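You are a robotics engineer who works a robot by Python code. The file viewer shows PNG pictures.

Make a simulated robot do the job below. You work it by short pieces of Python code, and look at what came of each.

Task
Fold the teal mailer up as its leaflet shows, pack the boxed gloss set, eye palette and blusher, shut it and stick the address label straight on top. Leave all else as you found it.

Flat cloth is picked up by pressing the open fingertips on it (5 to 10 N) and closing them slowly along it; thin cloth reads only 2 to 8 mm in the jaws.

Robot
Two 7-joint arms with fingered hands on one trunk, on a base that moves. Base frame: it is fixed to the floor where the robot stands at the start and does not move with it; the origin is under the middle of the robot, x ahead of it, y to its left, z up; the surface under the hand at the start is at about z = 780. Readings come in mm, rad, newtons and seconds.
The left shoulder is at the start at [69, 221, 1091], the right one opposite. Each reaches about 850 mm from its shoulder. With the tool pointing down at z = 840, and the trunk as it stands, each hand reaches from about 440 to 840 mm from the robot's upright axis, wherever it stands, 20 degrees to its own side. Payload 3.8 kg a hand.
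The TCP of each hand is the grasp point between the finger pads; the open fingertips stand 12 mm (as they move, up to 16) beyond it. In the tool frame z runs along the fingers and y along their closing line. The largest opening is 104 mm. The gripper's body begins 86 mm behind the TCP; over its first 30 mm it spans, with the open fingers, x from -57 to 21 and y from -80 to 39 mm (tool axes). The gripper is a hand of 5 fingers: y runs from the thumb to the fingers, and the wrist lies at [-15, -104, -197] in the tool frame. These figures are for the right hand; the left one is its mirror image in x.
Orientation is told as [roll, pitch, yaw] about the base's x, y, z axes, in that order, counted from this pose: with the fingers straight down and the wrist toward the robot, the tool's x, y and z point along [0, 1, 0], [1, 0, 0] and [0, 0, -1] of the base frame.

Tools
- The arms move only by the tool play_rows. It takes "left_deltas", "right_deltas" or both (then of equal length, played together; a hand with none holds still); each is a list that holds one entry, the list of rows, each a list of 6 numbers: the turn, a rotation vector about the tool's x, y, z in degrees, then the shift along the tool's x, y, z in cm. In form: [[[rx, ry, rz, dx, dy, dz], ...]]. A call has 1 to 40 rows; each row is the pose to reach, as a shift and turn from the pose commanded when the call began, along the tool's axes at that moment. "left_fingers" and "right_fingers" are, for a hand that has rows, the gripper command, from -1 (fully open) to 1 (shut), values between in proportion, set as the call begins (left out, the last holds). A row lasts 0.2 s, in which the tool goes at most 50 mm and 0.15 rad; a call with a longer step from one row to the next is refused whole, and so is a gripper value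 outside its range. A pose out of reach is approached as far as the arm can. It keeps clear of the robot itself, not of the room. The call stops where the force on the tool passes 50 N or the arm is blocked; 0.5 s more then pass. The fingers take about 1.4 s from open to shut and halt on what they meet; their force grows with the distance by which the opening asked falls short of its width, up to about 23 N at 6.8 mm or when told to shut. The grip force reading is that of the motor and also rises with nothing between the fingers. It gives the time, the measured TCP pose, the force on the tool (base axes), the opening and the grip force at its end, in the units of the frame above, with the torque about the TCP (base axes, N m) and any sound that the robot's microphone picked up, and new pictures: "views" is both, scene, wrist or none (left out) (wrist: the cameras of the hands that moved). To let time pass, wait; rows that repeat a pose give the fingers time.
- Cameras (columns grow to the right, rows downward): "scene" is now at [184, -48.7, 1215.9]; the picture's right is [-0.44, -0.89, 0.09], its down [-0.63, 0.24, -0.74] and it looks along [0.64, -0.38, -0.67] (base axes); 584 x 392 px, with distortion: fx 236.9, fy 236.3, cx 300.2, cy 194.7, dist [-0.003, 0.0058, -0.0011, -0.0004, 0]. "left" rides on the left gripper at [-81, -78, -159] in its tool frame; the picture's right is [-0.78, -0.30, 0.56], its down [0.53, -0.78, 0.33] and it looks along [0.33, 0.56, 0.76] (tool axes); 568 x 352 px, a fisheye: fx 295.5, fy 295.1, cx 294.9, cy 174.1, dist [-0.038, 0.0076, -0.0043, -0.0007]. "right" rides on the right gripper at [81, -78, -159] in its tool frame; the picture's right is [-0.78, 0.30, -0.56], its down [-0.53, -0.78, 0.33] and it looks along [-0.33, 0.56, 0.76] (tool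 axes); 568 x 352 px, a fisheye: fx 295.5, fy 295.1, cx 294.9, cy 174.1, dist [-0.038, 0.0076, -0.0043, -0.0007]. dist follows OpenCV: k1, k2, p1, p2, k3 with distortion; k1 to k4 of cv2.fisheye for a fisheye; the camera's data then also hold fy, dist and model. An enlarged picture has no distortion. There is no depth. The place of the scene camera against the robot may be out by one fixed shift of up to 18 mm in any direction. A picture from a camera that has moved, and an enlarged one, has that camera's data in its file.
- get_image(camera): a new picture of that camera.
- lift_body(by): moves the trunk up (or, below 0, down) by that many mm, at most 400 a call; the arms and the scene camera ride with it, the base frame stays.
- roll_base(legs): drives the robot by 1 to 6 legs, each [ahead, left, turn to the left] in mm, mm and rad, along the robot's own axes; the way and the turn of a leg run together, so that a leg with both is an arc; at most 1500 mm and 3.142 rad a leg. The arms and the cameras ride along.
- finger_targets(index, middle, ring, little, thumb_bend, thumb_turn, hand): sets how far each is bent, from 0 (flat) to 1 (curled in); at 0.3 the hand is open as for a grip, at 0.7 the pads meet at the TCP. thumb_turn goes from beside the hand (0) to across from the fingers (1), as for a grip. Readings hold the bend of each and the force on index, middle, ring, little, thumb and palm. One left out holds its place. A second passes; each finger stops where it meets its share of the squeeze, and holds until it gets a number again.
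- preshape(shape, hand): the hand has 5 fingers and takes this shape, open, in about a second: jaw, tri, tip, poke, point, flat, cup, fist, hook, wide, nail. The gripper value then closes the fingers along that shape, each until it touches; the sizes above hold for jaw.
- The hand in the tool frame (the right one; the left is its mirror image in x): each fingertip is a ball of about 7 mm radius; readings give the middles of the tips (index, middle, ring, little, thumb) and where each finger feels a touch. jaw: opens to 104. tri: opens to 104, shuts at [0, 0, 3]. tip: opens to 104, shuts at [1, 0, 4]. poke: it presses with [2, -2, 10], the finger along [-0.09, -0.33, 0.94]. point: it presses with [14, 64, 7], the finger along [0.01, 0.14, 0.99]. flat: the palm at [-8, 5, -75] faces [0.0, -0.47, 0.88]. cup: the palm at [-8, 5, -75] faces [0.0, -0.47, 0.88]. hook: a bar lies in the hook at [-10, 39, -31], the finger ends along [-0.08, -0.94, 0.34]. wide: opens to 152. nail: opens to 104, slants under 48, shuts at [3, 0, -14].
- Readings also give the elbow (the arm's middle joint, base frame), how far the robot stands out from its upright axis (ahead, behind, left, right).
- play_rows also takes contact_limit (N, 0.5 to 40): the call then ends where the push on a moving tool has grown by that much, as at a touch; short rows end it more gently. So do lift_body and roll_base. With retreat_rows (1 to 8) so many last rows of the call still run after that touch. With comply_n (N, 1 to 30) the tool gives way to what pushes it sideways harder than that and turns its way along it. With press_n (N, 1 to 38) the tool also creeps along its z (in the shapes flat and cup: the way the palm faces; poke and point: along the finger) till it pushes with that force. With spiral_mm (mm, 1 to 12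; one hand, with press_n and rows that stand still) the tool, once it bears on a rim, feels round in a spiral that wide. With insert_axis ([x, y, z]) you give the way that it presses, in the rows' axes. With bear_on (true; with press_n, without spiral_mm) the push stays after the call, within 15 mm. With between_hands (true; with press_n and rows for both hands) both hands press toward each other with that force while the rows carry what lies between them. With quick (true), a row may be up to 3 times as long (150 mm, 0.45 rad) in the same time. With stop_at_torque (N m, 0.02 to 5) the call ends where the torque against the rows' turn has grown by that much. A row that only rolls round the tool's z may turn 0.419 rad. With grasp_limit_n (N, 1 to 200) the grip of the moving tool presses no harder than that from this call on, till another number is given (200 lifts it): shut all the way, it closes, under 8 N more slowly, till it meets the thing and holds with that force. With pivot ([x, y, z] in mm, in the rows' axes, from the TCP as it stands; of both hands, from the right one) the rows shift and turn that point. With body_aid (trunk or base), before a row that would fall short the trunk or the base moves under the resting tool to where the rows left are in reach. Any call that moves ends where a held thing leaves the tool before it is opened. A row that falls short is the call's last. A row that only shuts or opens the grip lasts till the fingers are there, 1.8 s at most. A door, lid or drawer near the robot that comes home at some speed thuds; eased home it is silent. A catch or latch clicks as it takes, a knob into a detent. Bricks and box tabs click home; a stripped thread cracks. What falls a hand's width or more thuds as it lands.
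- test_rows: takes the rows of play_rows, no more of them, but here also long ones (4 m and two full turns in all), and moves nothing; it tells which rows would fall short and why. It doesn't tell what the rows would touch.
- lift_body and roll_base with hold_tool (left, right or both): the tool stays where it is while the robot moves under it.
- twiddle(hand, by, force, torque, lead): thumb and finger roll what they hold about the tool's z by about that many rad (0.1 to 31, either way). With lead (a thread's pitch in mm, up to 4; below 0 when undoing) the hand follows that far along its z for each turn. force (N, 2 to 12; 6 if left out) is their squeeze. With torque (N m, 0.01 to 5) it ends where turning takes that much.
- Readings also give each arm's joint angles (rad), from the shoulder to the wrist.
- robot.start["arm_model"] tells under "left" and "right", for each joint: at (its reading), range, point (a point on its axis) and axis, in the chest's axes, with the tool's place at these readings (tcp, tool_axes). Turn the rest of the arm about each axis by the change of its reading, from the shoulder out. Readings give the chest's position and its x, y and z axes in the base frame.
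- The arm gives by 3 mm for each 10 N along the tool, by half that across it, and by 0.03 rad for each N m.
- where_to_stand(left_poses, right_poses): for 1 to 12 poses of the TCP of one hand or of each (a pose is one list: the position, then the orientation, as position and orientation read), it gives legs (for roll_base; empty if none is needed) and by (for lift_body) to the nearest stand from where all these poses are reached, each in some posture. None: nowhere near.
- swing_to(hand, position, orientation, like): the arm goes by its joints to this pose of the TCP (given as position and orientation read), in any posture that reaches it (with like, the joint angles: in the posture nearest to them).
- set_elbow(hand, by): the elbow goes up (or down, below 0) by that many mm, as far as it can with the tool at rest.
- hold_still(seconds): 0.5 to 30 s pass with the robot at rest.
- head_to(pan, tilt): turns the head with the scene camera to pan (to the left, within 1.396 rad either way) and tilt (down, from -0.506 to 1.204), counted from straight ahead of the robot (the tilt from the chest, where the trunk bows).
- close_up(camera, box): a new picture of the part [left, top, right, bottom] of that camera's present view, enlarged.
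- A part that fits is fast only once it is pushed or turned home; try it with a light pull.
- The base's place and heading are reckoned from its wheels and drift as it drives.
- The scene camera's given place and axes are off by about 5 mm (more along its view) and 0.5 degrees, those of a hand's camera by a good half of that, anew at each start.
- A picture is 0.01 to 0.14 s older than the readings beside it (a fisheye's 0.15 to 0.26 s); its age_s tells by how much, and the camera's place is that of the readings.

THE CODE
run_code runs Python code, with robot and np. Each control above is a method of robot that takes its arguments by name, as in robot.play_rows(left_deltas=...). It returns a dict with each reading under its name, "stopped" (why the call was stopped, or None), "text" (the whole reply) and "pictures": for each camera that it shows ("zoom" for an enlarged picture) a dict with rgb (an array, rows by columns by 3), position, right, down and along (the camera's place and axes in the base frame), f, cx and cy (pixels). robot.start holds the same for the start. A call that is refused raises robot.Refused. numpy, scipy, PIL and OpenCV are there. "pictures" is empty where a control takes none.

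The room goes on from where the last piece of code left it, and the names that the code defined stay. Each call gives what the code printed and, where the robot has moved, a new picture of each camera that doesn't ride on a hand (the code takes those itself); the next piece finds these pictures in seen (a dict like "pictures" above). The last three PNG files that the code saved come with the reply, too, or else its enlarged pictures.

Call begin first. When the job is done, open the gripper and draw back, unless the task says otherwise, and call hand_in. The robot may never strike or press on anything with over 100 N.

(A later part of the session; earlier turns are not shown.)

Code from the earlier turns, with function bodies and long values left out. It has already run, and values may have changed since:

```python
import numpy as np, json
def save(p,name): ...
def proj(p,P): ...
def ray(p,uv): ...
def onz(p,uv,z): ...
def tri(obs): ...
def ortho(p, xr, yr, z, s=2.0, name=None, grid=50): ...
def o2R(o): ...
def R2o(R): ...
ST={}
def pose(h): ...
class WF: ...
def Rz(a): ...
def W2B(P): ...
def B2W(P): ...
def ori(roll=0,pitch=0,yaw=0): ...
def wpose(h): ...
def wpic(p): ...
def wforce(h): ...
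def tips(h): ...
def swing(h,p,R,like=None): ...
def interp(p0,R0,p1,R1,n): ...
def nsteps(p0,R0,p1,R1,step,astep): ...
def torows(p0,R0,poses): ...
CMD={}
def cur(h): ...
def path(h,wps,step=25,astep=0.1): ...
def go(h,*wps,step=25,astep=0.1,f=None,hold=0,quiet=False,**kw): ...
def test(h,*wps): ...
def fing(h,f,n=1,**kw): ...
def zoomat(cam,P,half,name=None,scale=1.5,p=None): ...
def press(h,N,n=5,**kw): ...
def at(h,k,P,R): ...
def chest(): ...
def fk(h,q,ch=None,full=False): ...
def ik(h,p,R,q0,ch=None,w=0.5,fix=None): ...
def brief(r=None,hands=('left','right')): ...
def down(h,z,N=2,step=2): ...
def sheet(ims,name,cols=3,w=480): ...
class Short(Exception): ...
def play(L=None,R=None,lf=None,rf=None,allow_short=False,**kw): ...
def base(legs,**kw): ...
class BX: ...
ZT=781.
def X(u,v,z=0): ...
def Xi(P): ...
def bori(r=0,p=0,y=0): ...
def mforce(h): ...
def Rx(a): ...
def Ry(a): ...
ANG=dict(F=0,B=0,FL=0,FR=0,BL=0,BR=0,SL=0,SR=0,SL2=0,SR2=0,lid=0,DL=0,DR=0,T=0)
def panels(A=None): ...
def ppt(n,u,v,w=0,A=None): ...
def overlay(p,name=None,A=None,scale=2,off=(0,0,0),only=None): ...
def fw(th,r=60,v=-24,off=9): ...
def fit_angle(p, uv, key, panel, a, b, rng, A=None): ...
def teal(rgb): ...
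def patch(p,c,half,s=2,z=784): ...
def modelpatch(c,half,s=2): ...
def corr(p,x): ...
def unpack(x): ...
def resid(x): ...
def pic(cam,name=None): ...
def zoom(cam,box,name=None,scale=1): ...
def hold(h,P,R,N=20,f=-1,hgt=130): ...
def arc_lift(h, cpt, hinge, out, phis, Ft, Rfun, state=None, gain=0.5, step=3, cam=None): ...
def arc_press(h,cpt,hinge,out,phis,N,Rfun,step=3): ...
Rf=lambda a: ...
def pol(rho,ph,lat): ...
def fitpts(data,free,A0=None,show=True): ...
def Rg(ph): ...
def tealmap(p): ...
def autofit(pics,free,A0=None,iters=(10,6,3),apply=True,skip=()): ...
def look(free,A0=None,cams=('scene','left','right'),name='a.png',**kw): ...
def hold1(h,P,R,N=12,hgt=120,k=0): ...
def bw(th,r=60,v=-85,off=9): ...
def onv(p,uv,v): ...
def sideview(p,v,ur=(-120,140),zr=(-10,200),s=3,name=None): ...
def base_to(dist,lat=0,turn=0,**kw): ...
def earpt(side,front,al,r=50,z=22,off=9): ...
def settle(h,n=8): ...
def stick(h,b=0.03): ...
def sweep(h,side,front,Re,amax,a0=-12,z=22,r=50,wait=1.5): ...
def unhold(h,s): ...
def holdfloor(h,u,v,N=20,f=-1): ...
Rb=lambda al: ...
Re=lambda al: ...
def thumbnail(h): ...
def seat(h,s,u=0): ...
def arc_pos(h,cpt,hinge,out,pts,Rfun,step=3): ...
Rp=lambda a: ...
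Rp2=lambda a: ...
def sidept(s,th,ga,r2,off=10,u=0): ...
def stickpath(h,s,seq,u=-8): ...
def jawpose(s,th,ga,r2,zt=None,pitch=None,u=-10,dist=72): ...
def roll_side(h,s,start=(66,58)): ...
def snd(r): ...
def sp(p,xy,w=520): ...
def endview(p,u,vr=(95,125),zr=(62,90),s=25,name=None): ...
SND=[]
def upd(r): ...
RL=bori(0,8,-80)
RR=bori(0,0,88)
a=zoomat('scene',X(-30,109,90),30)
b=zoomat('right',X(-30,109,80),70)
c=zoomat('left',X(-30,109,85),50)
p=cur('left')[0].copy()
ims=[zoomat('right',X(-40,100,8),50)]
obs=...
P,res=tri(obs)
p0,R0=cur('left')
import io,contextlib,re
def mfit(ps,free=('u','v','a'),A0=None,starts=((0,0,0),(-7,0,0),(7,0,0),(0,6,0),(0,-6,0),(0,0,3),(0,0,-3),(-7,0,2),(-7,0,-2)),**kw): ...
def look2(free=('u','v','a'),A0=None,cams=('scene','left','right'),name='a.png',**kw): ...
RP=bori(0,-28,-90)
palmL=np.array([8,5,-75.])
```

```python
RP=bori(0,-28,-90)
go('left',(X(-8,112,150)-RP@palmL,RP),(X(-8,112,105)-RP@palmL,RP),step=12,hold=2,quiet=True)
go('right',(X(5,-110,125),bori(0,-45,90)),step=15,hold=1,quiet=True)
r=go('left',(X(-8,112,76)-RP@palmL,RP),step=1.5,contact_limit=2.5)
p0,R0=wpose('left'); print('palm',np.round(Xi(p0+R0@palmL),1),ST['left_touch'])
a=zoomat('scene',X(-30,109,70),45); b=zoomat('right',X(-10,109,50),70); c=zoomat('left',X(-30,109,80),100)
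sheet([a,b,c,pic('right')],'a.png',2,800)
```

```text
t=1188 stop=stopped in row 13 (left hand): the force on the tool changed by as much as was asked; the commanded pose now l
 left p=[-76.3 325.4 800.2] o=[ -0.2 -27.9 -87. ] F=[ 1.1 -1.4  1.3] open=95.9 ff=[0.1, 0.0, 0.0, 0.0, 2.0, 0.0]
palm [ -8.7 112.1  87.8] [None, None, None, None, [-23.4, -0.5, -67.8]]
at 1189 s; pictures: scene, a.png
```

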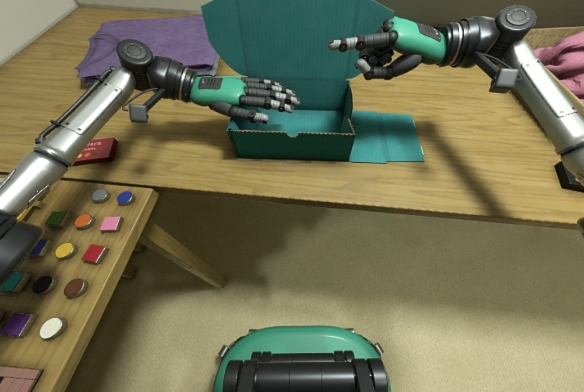

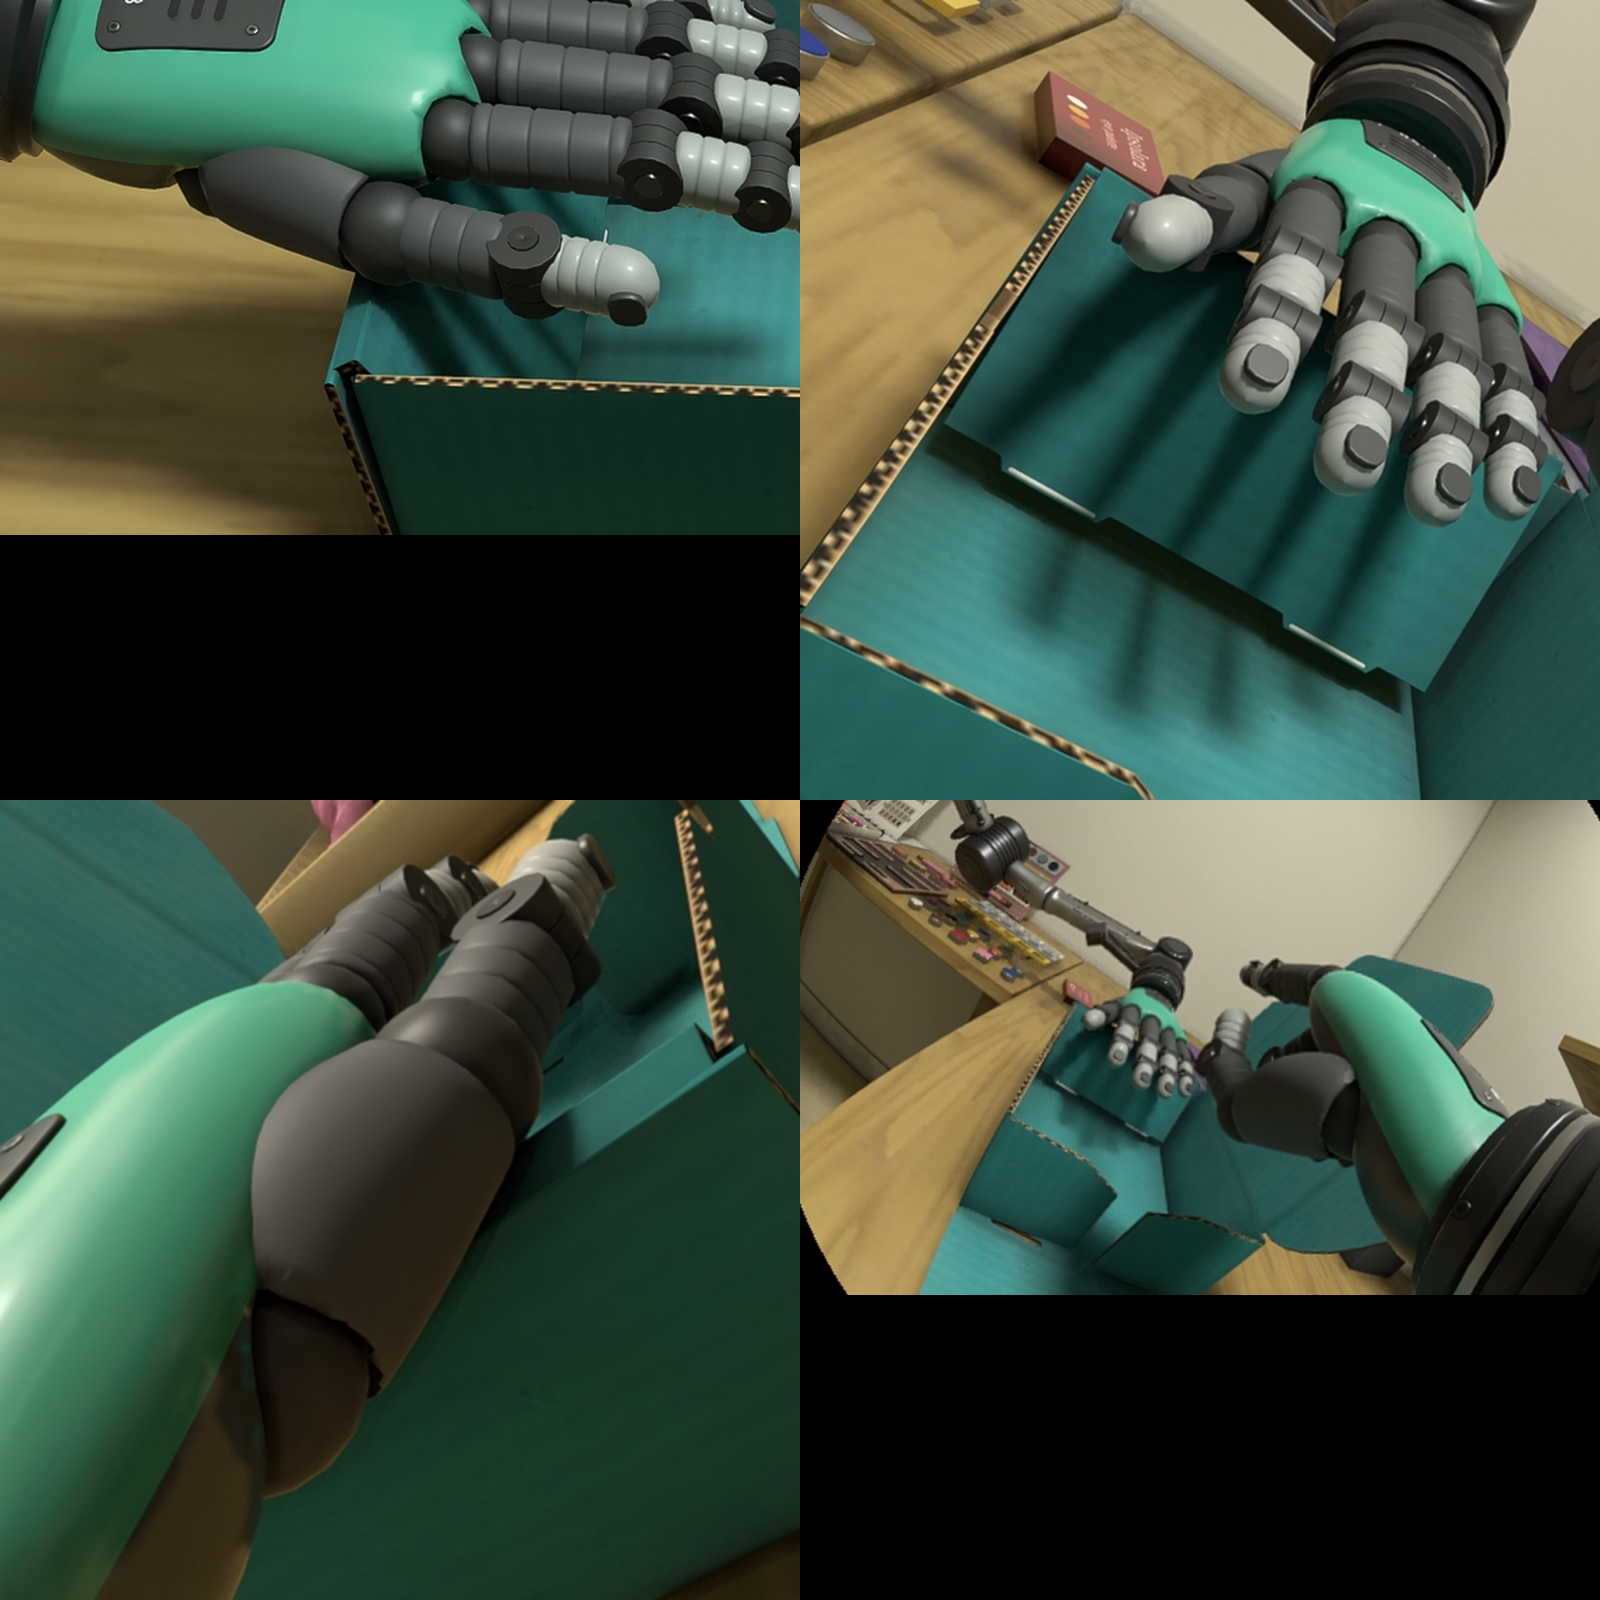

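```python
ims=[]
def palmz(h='left'):
    p0,R0=wpose(h); return np.round(Xi(p0+R0@(palmL*[1 if h=='left' else -1,1,1])),1)
for N in [8,16,24,32]:
    r=press('left',N,n=6,bear_on=True); print(N,palmz(),ST['left_touch'],ST['left_fingertips'][4],ST['left_ft_torque'])
    ims.append(zoomat('right',X(-10,100,20),50))
    if r['stopped']: break
ims.append(zoomat('scene',X(-74,111,76),12)); ims.append(zoomat('left',X(-74,111,76),30))
sheet(ims,'a.png',3,600)
```

```text
t=1190 stop=
 left p=[-76.6 326.  799.2] o=[ -0.1 -27.7 -87.3] F=[-2.1 -0.7  6.8] open=95.9 ff=[0.0, 0.0, 0.0, 0.0, 6.6, 0.0]
8 [ -8.9 112.4  86.9] [None, None, None, None, [-19.2, 1.1, -68.3]] [-43.4, 55.9, -47.1] [0.19, -0.05, 0.07]
t=1192 stop=
 left p=[-73.8 323.8 797.4] o=[ -0.6 -27.3 -87. ] F=[ 2.7 -2.  17.2] open=95.9 ff=[0.1, 0.0, 0.1, 0.1, 17.0, 0.1]
16 [ -5.7 109.6  85.2] [None, None, None, None, [-23.1, 0.6, -70.3]] [-39.0, 56.7, -47.1] [0.76, 0.37, 0.0]
t=1194 stop=
 left p=[-74.2 323.8 796.9] o=[ -0.4 -27.  -87.1] F=[ 3.1 -1.5 25.8] open=95.9 ff=[0.0, 0.0, 0.0, 0.1, 25.4, 0.1]
24 [ -6.3 109.2  85. ] [None, None, None, None, [-22.5, -1.2, -71.1]] [-39.3, 57.8, -46.6] [1.05, 0.53, -0.01]
t=1196 stop=
 left p=[-73.6 323.7 795.6] o=[ -0.4 -26.8 -87. ] F=[ 3.9 -2.3 32.3] open=95.9 ff=[0.0, 0.0, 0.0, 0.1, 31.8, 0.0]
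32 [ -5.7 108.8  83.8] [None, None, None, None, [-22.7, 0.3, -69.9]] [-39.2, 56.1, -47.4] [1.31, 0.7, -0.03]
at 1196 s; pictures: scene, a.png
```

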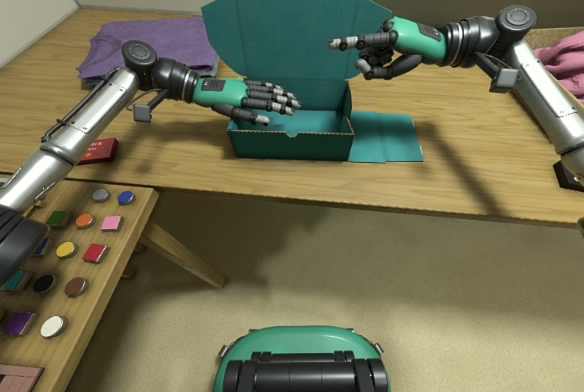

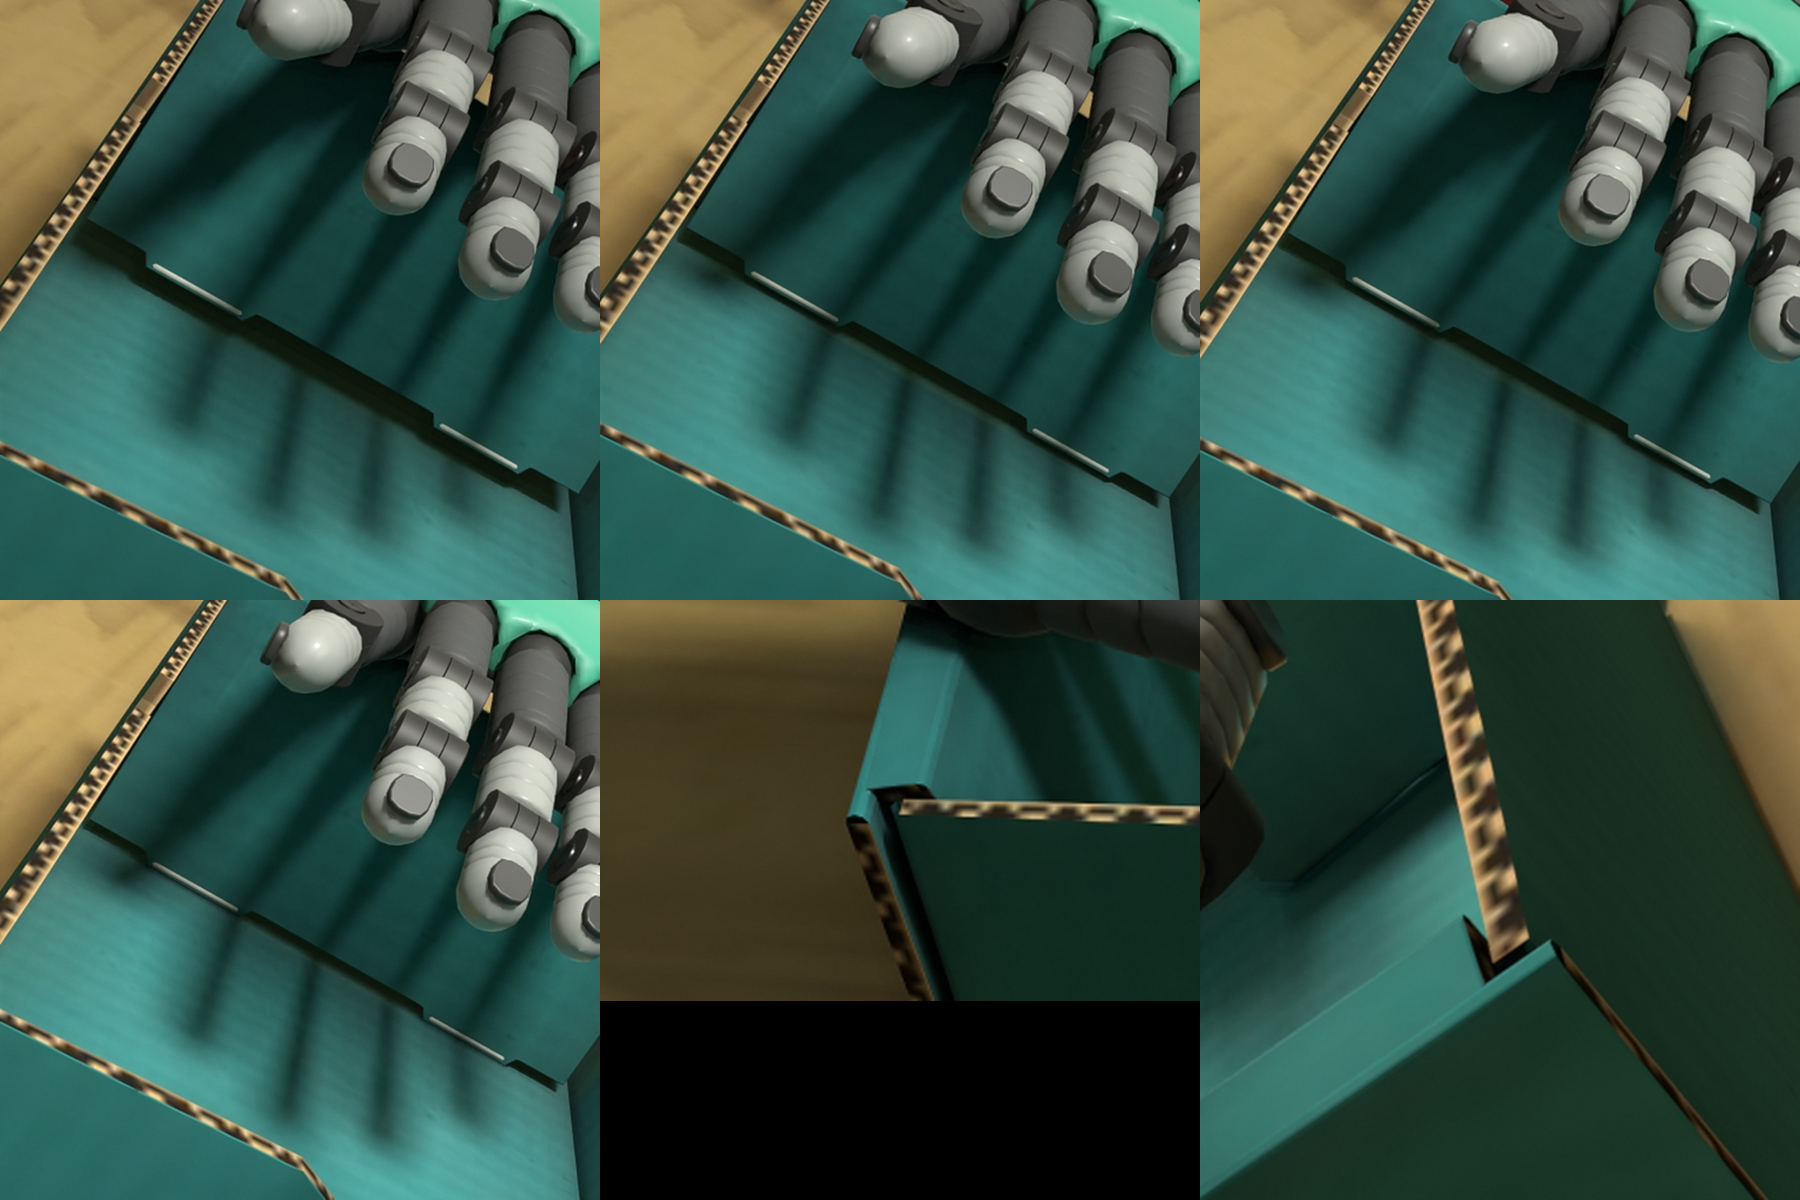

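```python
def tabpos(p,uvs,w,z=4): return [np.round(Xi(onz(p,np.array(uv)*p['rgb'].shape[1]/w,ZT+z)),1).tolist() for uv in uvs]
print(tabpos(ims[3],[(153,265),(238,310),(430,419),(505,458)],600))
r=press('left',20,n=4)
ims=[]
for bnd in [0.55,0.76,0.81,0.85]:
    r=upd(robot.finger_targets(index=bnd,middle=bnd,ring=bnd,hand='left')); settle('left')
    print(bnd,np.round(Xi(tips('left')[:3]),0).tolist(),ST['left_finger forces'],mforce('left'),palmz())
    if bnd>0.6: ims.append(zoomat('right',X(-10,100,20),50))
    if sum(ST['left_finger forces'][:3])>5: break
ims.append(zoomat('scene',X(-74,111,76),12)); ims.append(zoomat('scene',X(0,100,40),40))
sheet(ims,'a.png',3,600)
```

```text
[[-48.5, 97.1, 4.0], [-24.8, 98.3, 4.0], [33.2, 97.4, 4.0], [57.4, 98.9, 4.0]]
t=1197 stop=
 left p=[-73.8 323.5 796.1] o=[ -0.5 -27.  -87.1] F=[ 0.2 -2.7 20.5] open=95.9 ff=[0.1, 0.1, 0.0, 0.0, 19.9, 0.0]
0.55 [[-23.0, 54.0, 25.0], [-5.0, 37.0, 26.0], [11.0, 49.0, 30.0]] [0.0, 0.0, 0.0, 0.0, 21.2, 0.0] [-1.31 -1.93 20.8 ] [ -8.6 110.2  85.6]
0.76 [[-22.0, 88.0, 18.0], [-7.0, 87.0, 20.0], [9.0, 91.0, 23.0]] [0.0, 0.1, 0.0, 0.1, 21.2, 0.0] [-2.41 -0.97 22.23] [ -9.2 110.6  85.2]
0.81 [[-20.0, 93.0, 18.0], [-6.0, 93.0, 19.0], [9.0, 95.0, 24.0]] [1.3, 1.3, 1.7, 0.1, 22.0, 0.0] [-0.8  -1.11 21.21] [ -7.4 110.2  83.3]
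0.85 [[-21.0, 93.0, 19.0], [-6.0, 95.0, 21.0], [9.0, 95.0, 24.0]] [0.9, 2.1, 2.2, 0.0, 22.4, 0.1] [-0.42 -1.71 21.49] [ -7.3 110.   83.3]
at 1212 s; pictures: scene, a.png
```

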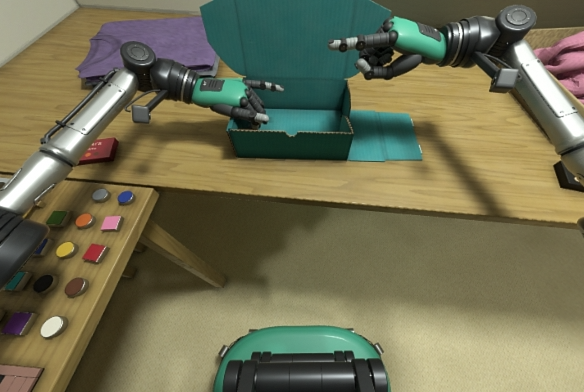

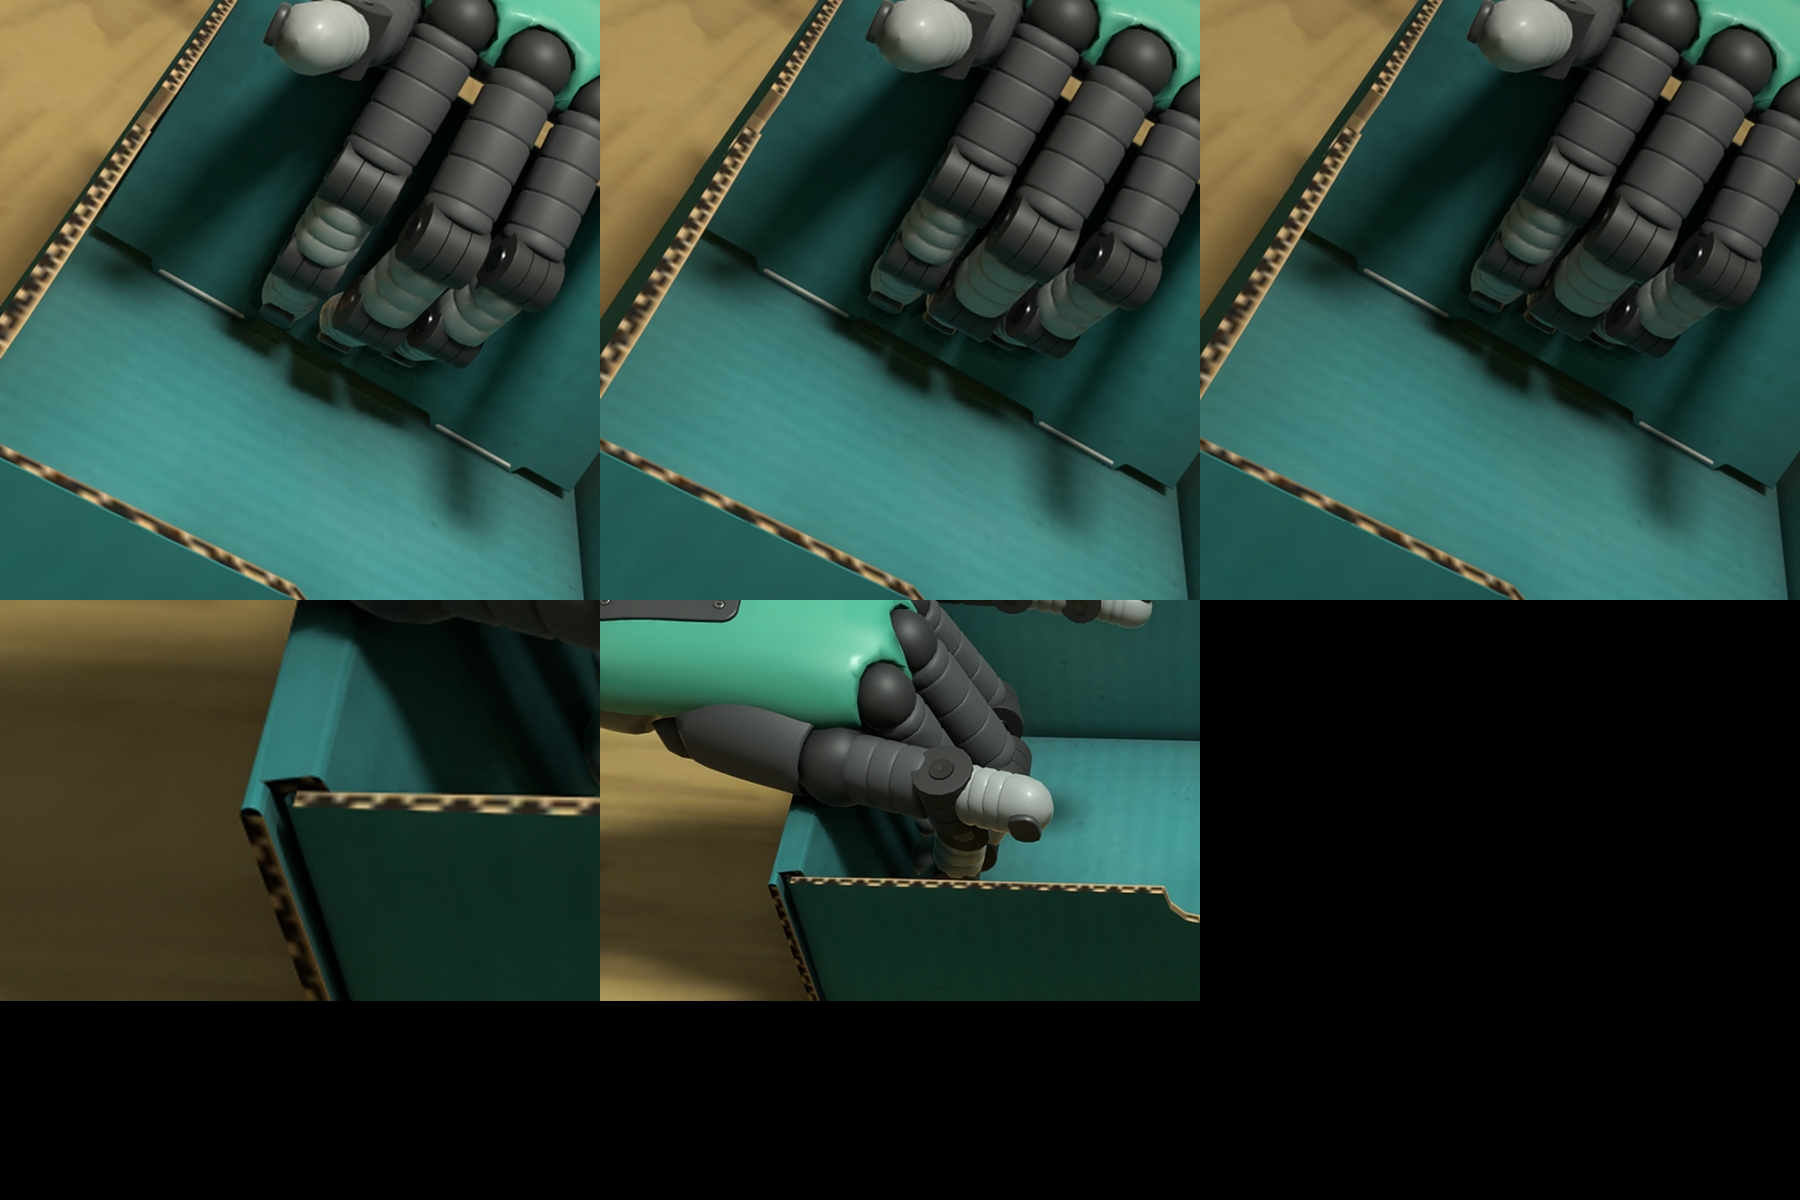

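```python
r=press('left',20,n=2,grasp_limit_n=18)
ims=[]
for bnd in [0.88,0.93]:
    r=upd(robot.finger_targets(index=bnd,middle=bnd,ring=bnd,hand='left')); settle('left')
    print(bnd,np.round(Xi(tips('left')[:3]),0).tolist(),ST['left_finger forces'],mforce('left'),palmz())
    ims.append(zoomat('right',X(-10,100,20),50))
    if SND: break
ims.append(zoomat('scene',X(-74,111,76),12)); ims.append(zoomat('right',X(40,105,5),15))
sheet(ims,'a.png',2,800)
```

```text
t=1213 stop=
 left p=[-75.3 323.7 795.8] o=[ -0.3 -27.7 -87.4] F=[ 0.3 -2.1 18.9] open=71.6 ff=[0.8, 1.9, 2.2, 0.0, 20.3, 0.0]
0.88 [[-21.0, 94.0, 21.0], [-5.0, 95.0, 23.0], [10.0, 96.0, 26.0]] [1.2, 3.6, 4.6, 0.0, 22.0, 0.1] [ 0.22 -3.2  19.49] [ -7.2 109.8  84.9]
0.93 [[-21.0, 96.0, 22.0], [-5.0, 98.0, 24.0], [10.0, 100.0, 28.0]] [1.3, 3.6, 4.6, 0.0, 22.7, 0.1] [-0.21 -2.28 19.82] [ -7.2 110.4  85. ]
at 1216 s; pictures: scene, a.png
```

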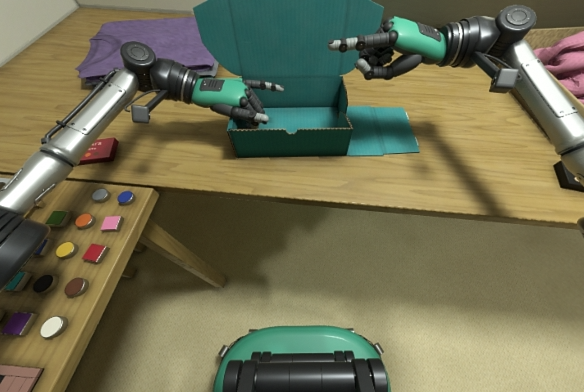

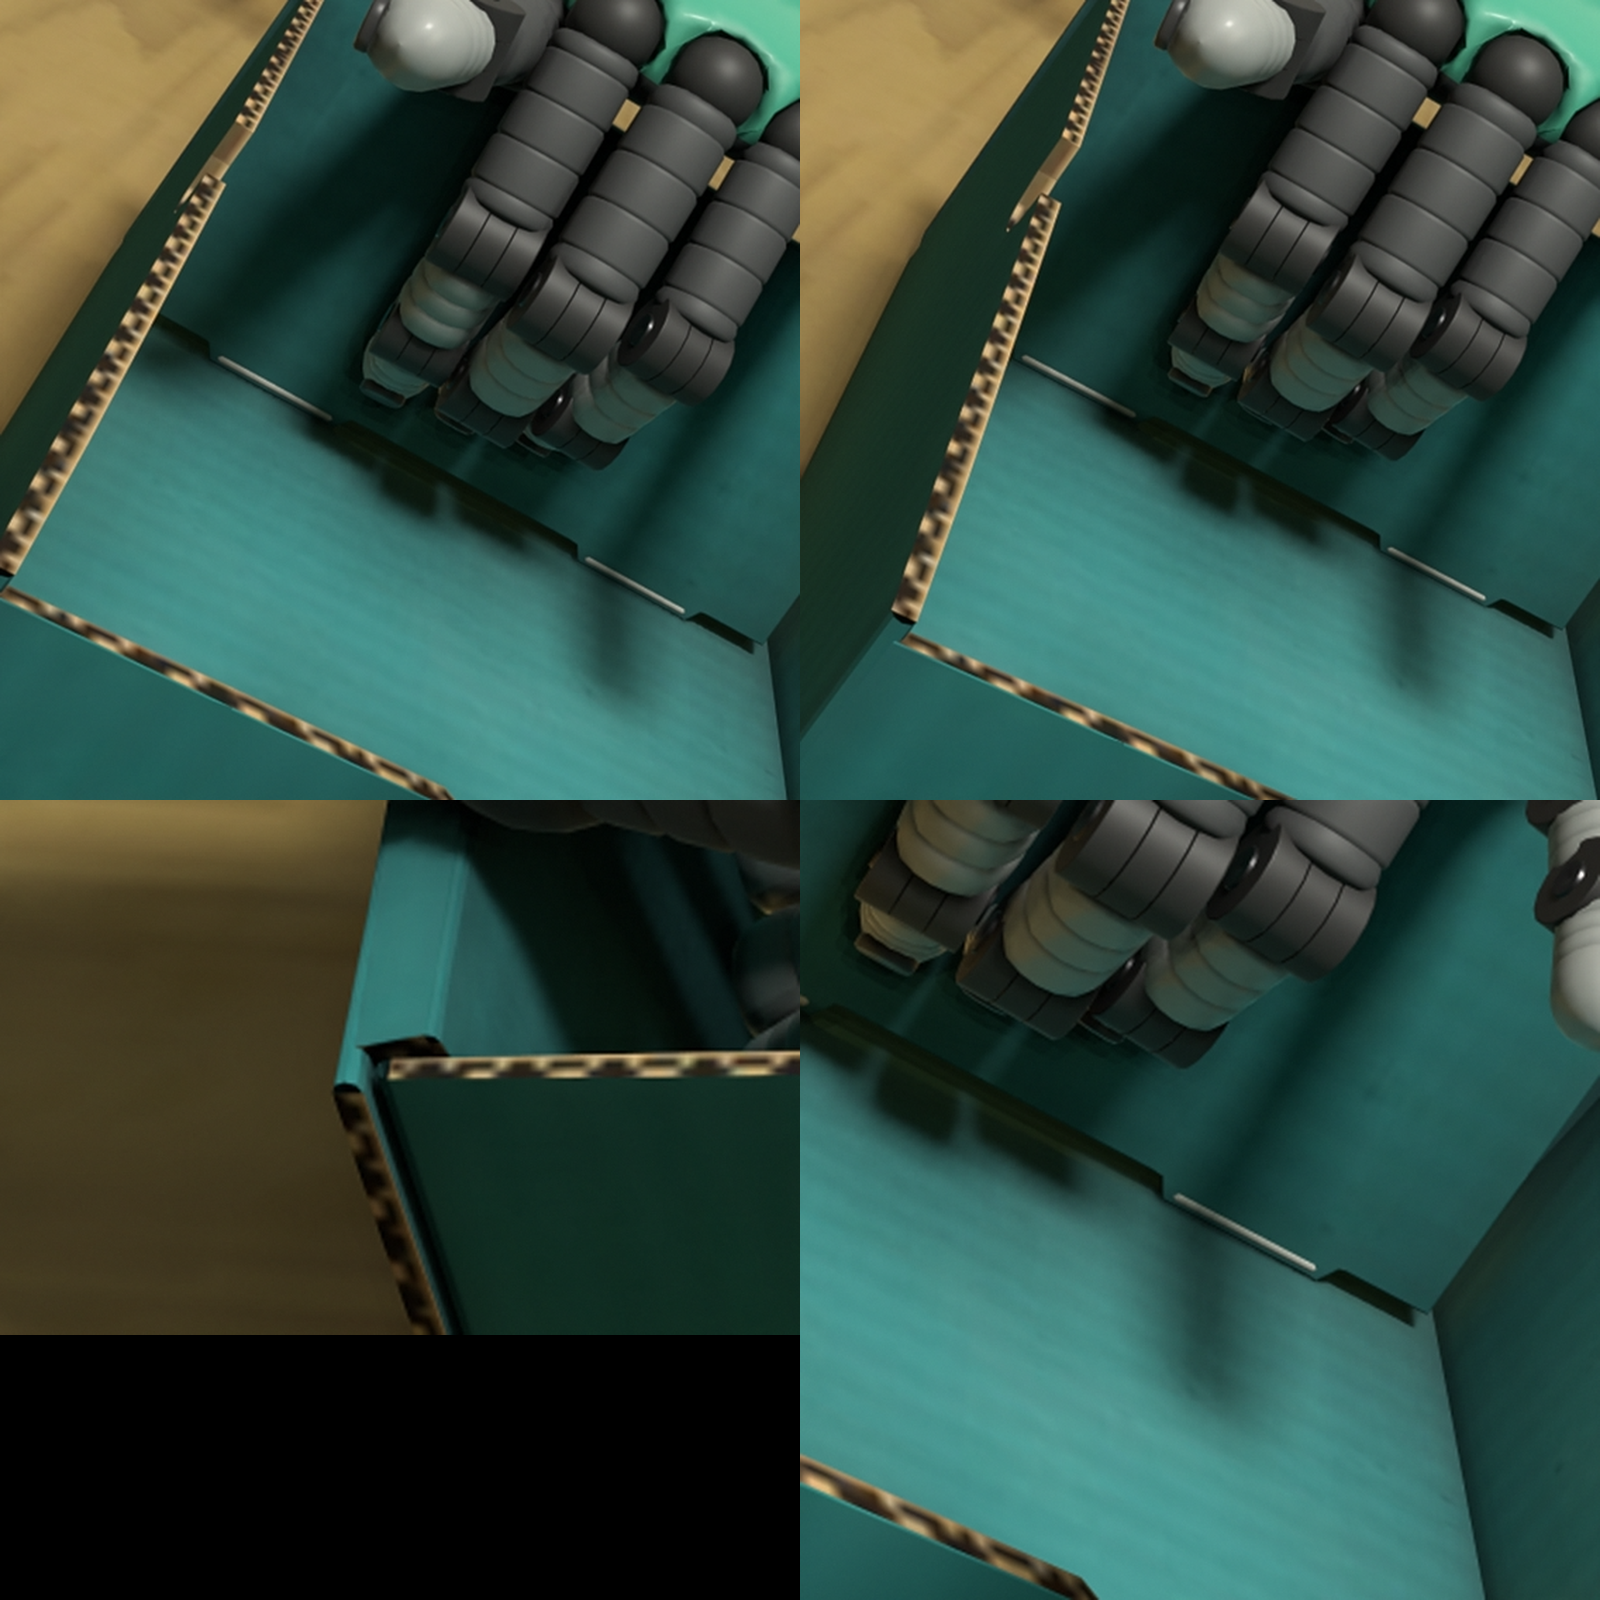

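```python
z4=ims[3]; z2=ims[1]
BX.a+=np.radians(5); BX.u+=10
ps=look2(('u','v','a'),A0={'SL2':(80,98)},cams=('scene','right'),name='b.png')
print(tabpos(z4,[(1168-800,1203-800),(1322-800,1281-800),(1432-800,1312-800),(1480-800,1590-800)],800,z=2.8))
print(tabpos(z4,[(1176-800,1196-800),(1314-800,1267-800)],800,z=4))
print(np.round(Xi(tips('left')[:3]),1).tolist(), np.round(Xi(ps[1]['position'])))
p=pic('right')
for uv in [(995-800,1222-800),(1040-800,1245-800)]: pass
s=zoomat('right',X(-40,-108,3),40); sheet([s,zoomat('right',X(-40,105,3),15)],'a.png',2,800)
```

```text
51 fit {'u': '-46.2(0.6)', 'v': '249.8(0.5)', 'a': '6.1(0.2)'} n 68 med 0.33
50 fit {'u': '-46.2(0.6)', 'v': '249.8(0.5)', 'a': '6.1(0.2)'} n 68 med 0.35
50 fit {'u': '-46.1(0.6)', 'v': '249.8(0.5)', 'a': '6.0(0.2)'} n 67 med 0.34
[[31.2, 97.2, 2.8], [57.5, 97.9, 2.8], [78.1, 105.9, 2.8], [77.1, 40.0, 2.8]]
[[31.7, 97.8, 4.0], [55.3, 98.2, 4.0]]
[[-25.1, 93.3, 22.5], [-9.0, 94.9, 24.5], [5.5, 95.9, 27.9]] [-103. -280.  183.]
at 1216 s; pictures: b.png, a.png
```

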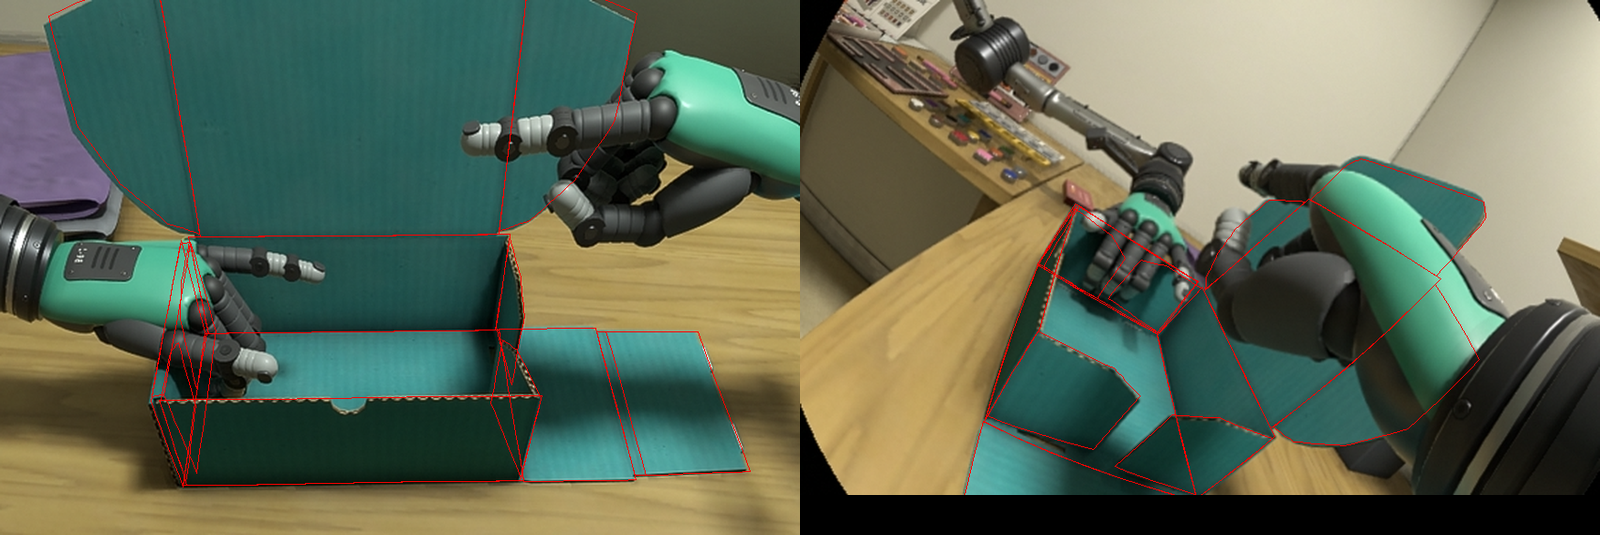

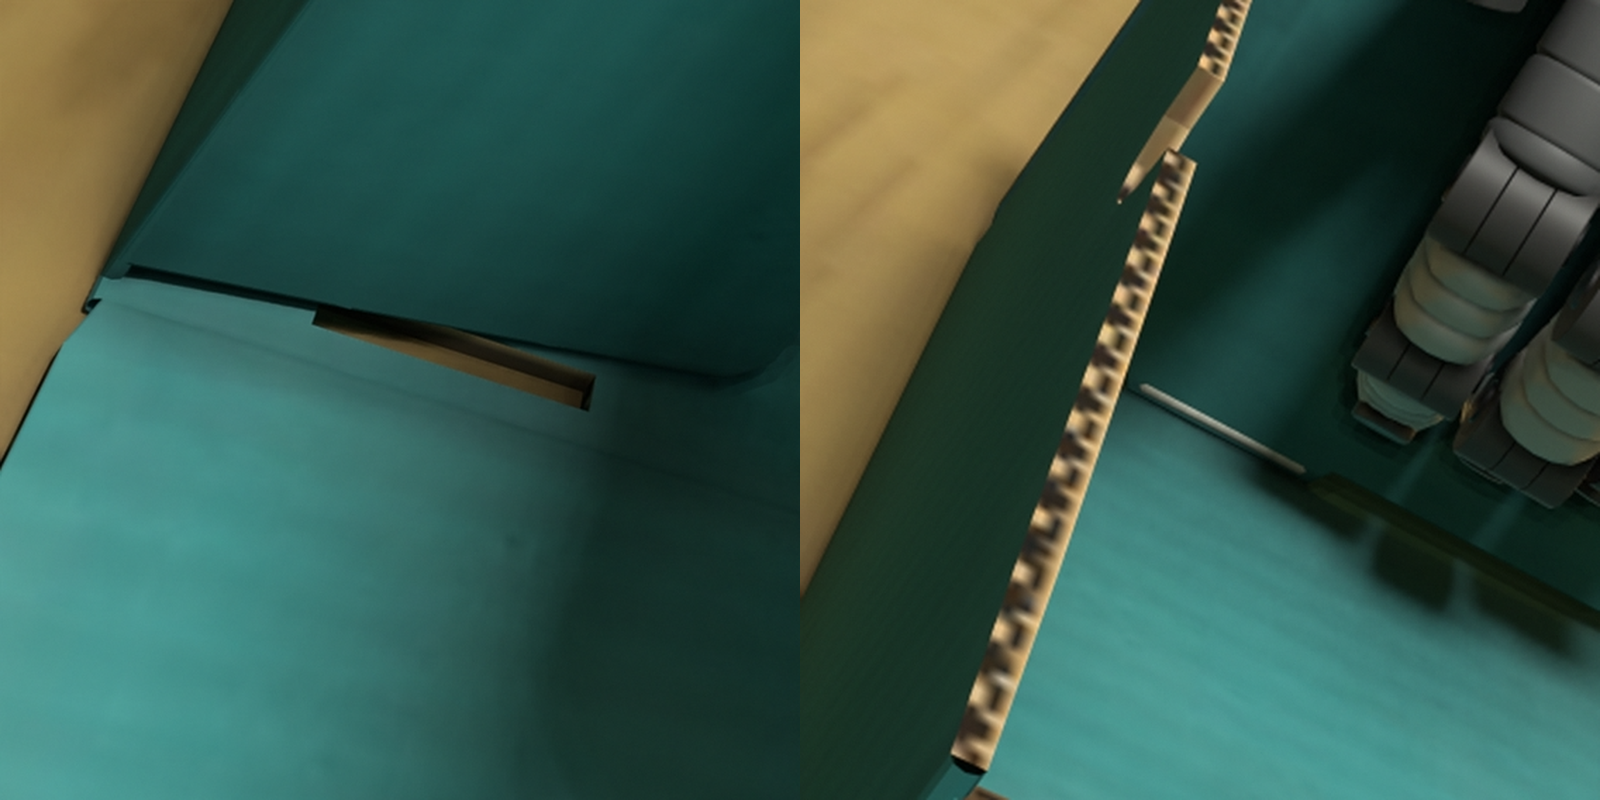

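```python
ims=[]
for N in [14,10,7]:
    r=press('left',N,n=6,grasp_limit_n=9); settle('left')
    print(N,np.round(Xi(tips('left')[:3]),0).tolist(),ST['left_finger forces'],mforce('left'),palmz())
    ims.append(zoomat('right',X(20,105,8),30))
    if SND: break
ims.append(zoomat('scene',X(-74,111,76),12))
sheet(ims,'a.png',2,800)
```

```text
t=1218 stop=
 left p=[-75.6 324.6 798.5] o=[ -0.3 -28.  -87.6] F=[-0.1 -1.7 14.5] open=72.2 ff=[0.8, 3.1, 3.0, 0.1, 16.5, 0.0]
14 [[-24.0, 96.0, 24.0], [-10.0, 96.0, 26.0], [5.0, 97.0, 28.0]] [0.9, 3.1, 2.9, 0.1, 16.5, 0.1] [ 0.14 -1.37 14.46] [-10.9 107.7  86. ]
t=1220 stop=
 left p=[-75.6 324.3 798.8] o=[ -0.3 -28.  -87.6] F=[ 0.9 -1.  11.4] open=72.2 ff=[0.8, 2.9, 2.6, 0.0, 12.7, 0.0]
10 [[-24.0, 95.0, 24.0], [-10.0, 96.0, 26.0], [5.0, 99.0, 28.0]] [0.8, 2.9, 2.6, 0.0, 12.7, 0.0] [ 0.71 -1.55 10.98] [-11.  107.4  86.3]
t=1223 stop=
 left p=[-75.9 324.7 799.4] o=[ -0.2 -28.  -87.6] F=[-0.2 -2.2  8.9] open=71.8 ff=[0.7, 3.4, 1.5, 0.0, 9.4, 0.0]
7 [[-24.0, 99.0, 27.0], [-11.0, 99.0, 28.0], [5.0, 100.0, 31.0]] [0.7, 3.3, 1.4, 0.1, 9.3, 0.0] [ 0.54 -1.81  8.05] [-11.4 107.9  86.9]
at 1224 s; pictures: scene, a.png
```

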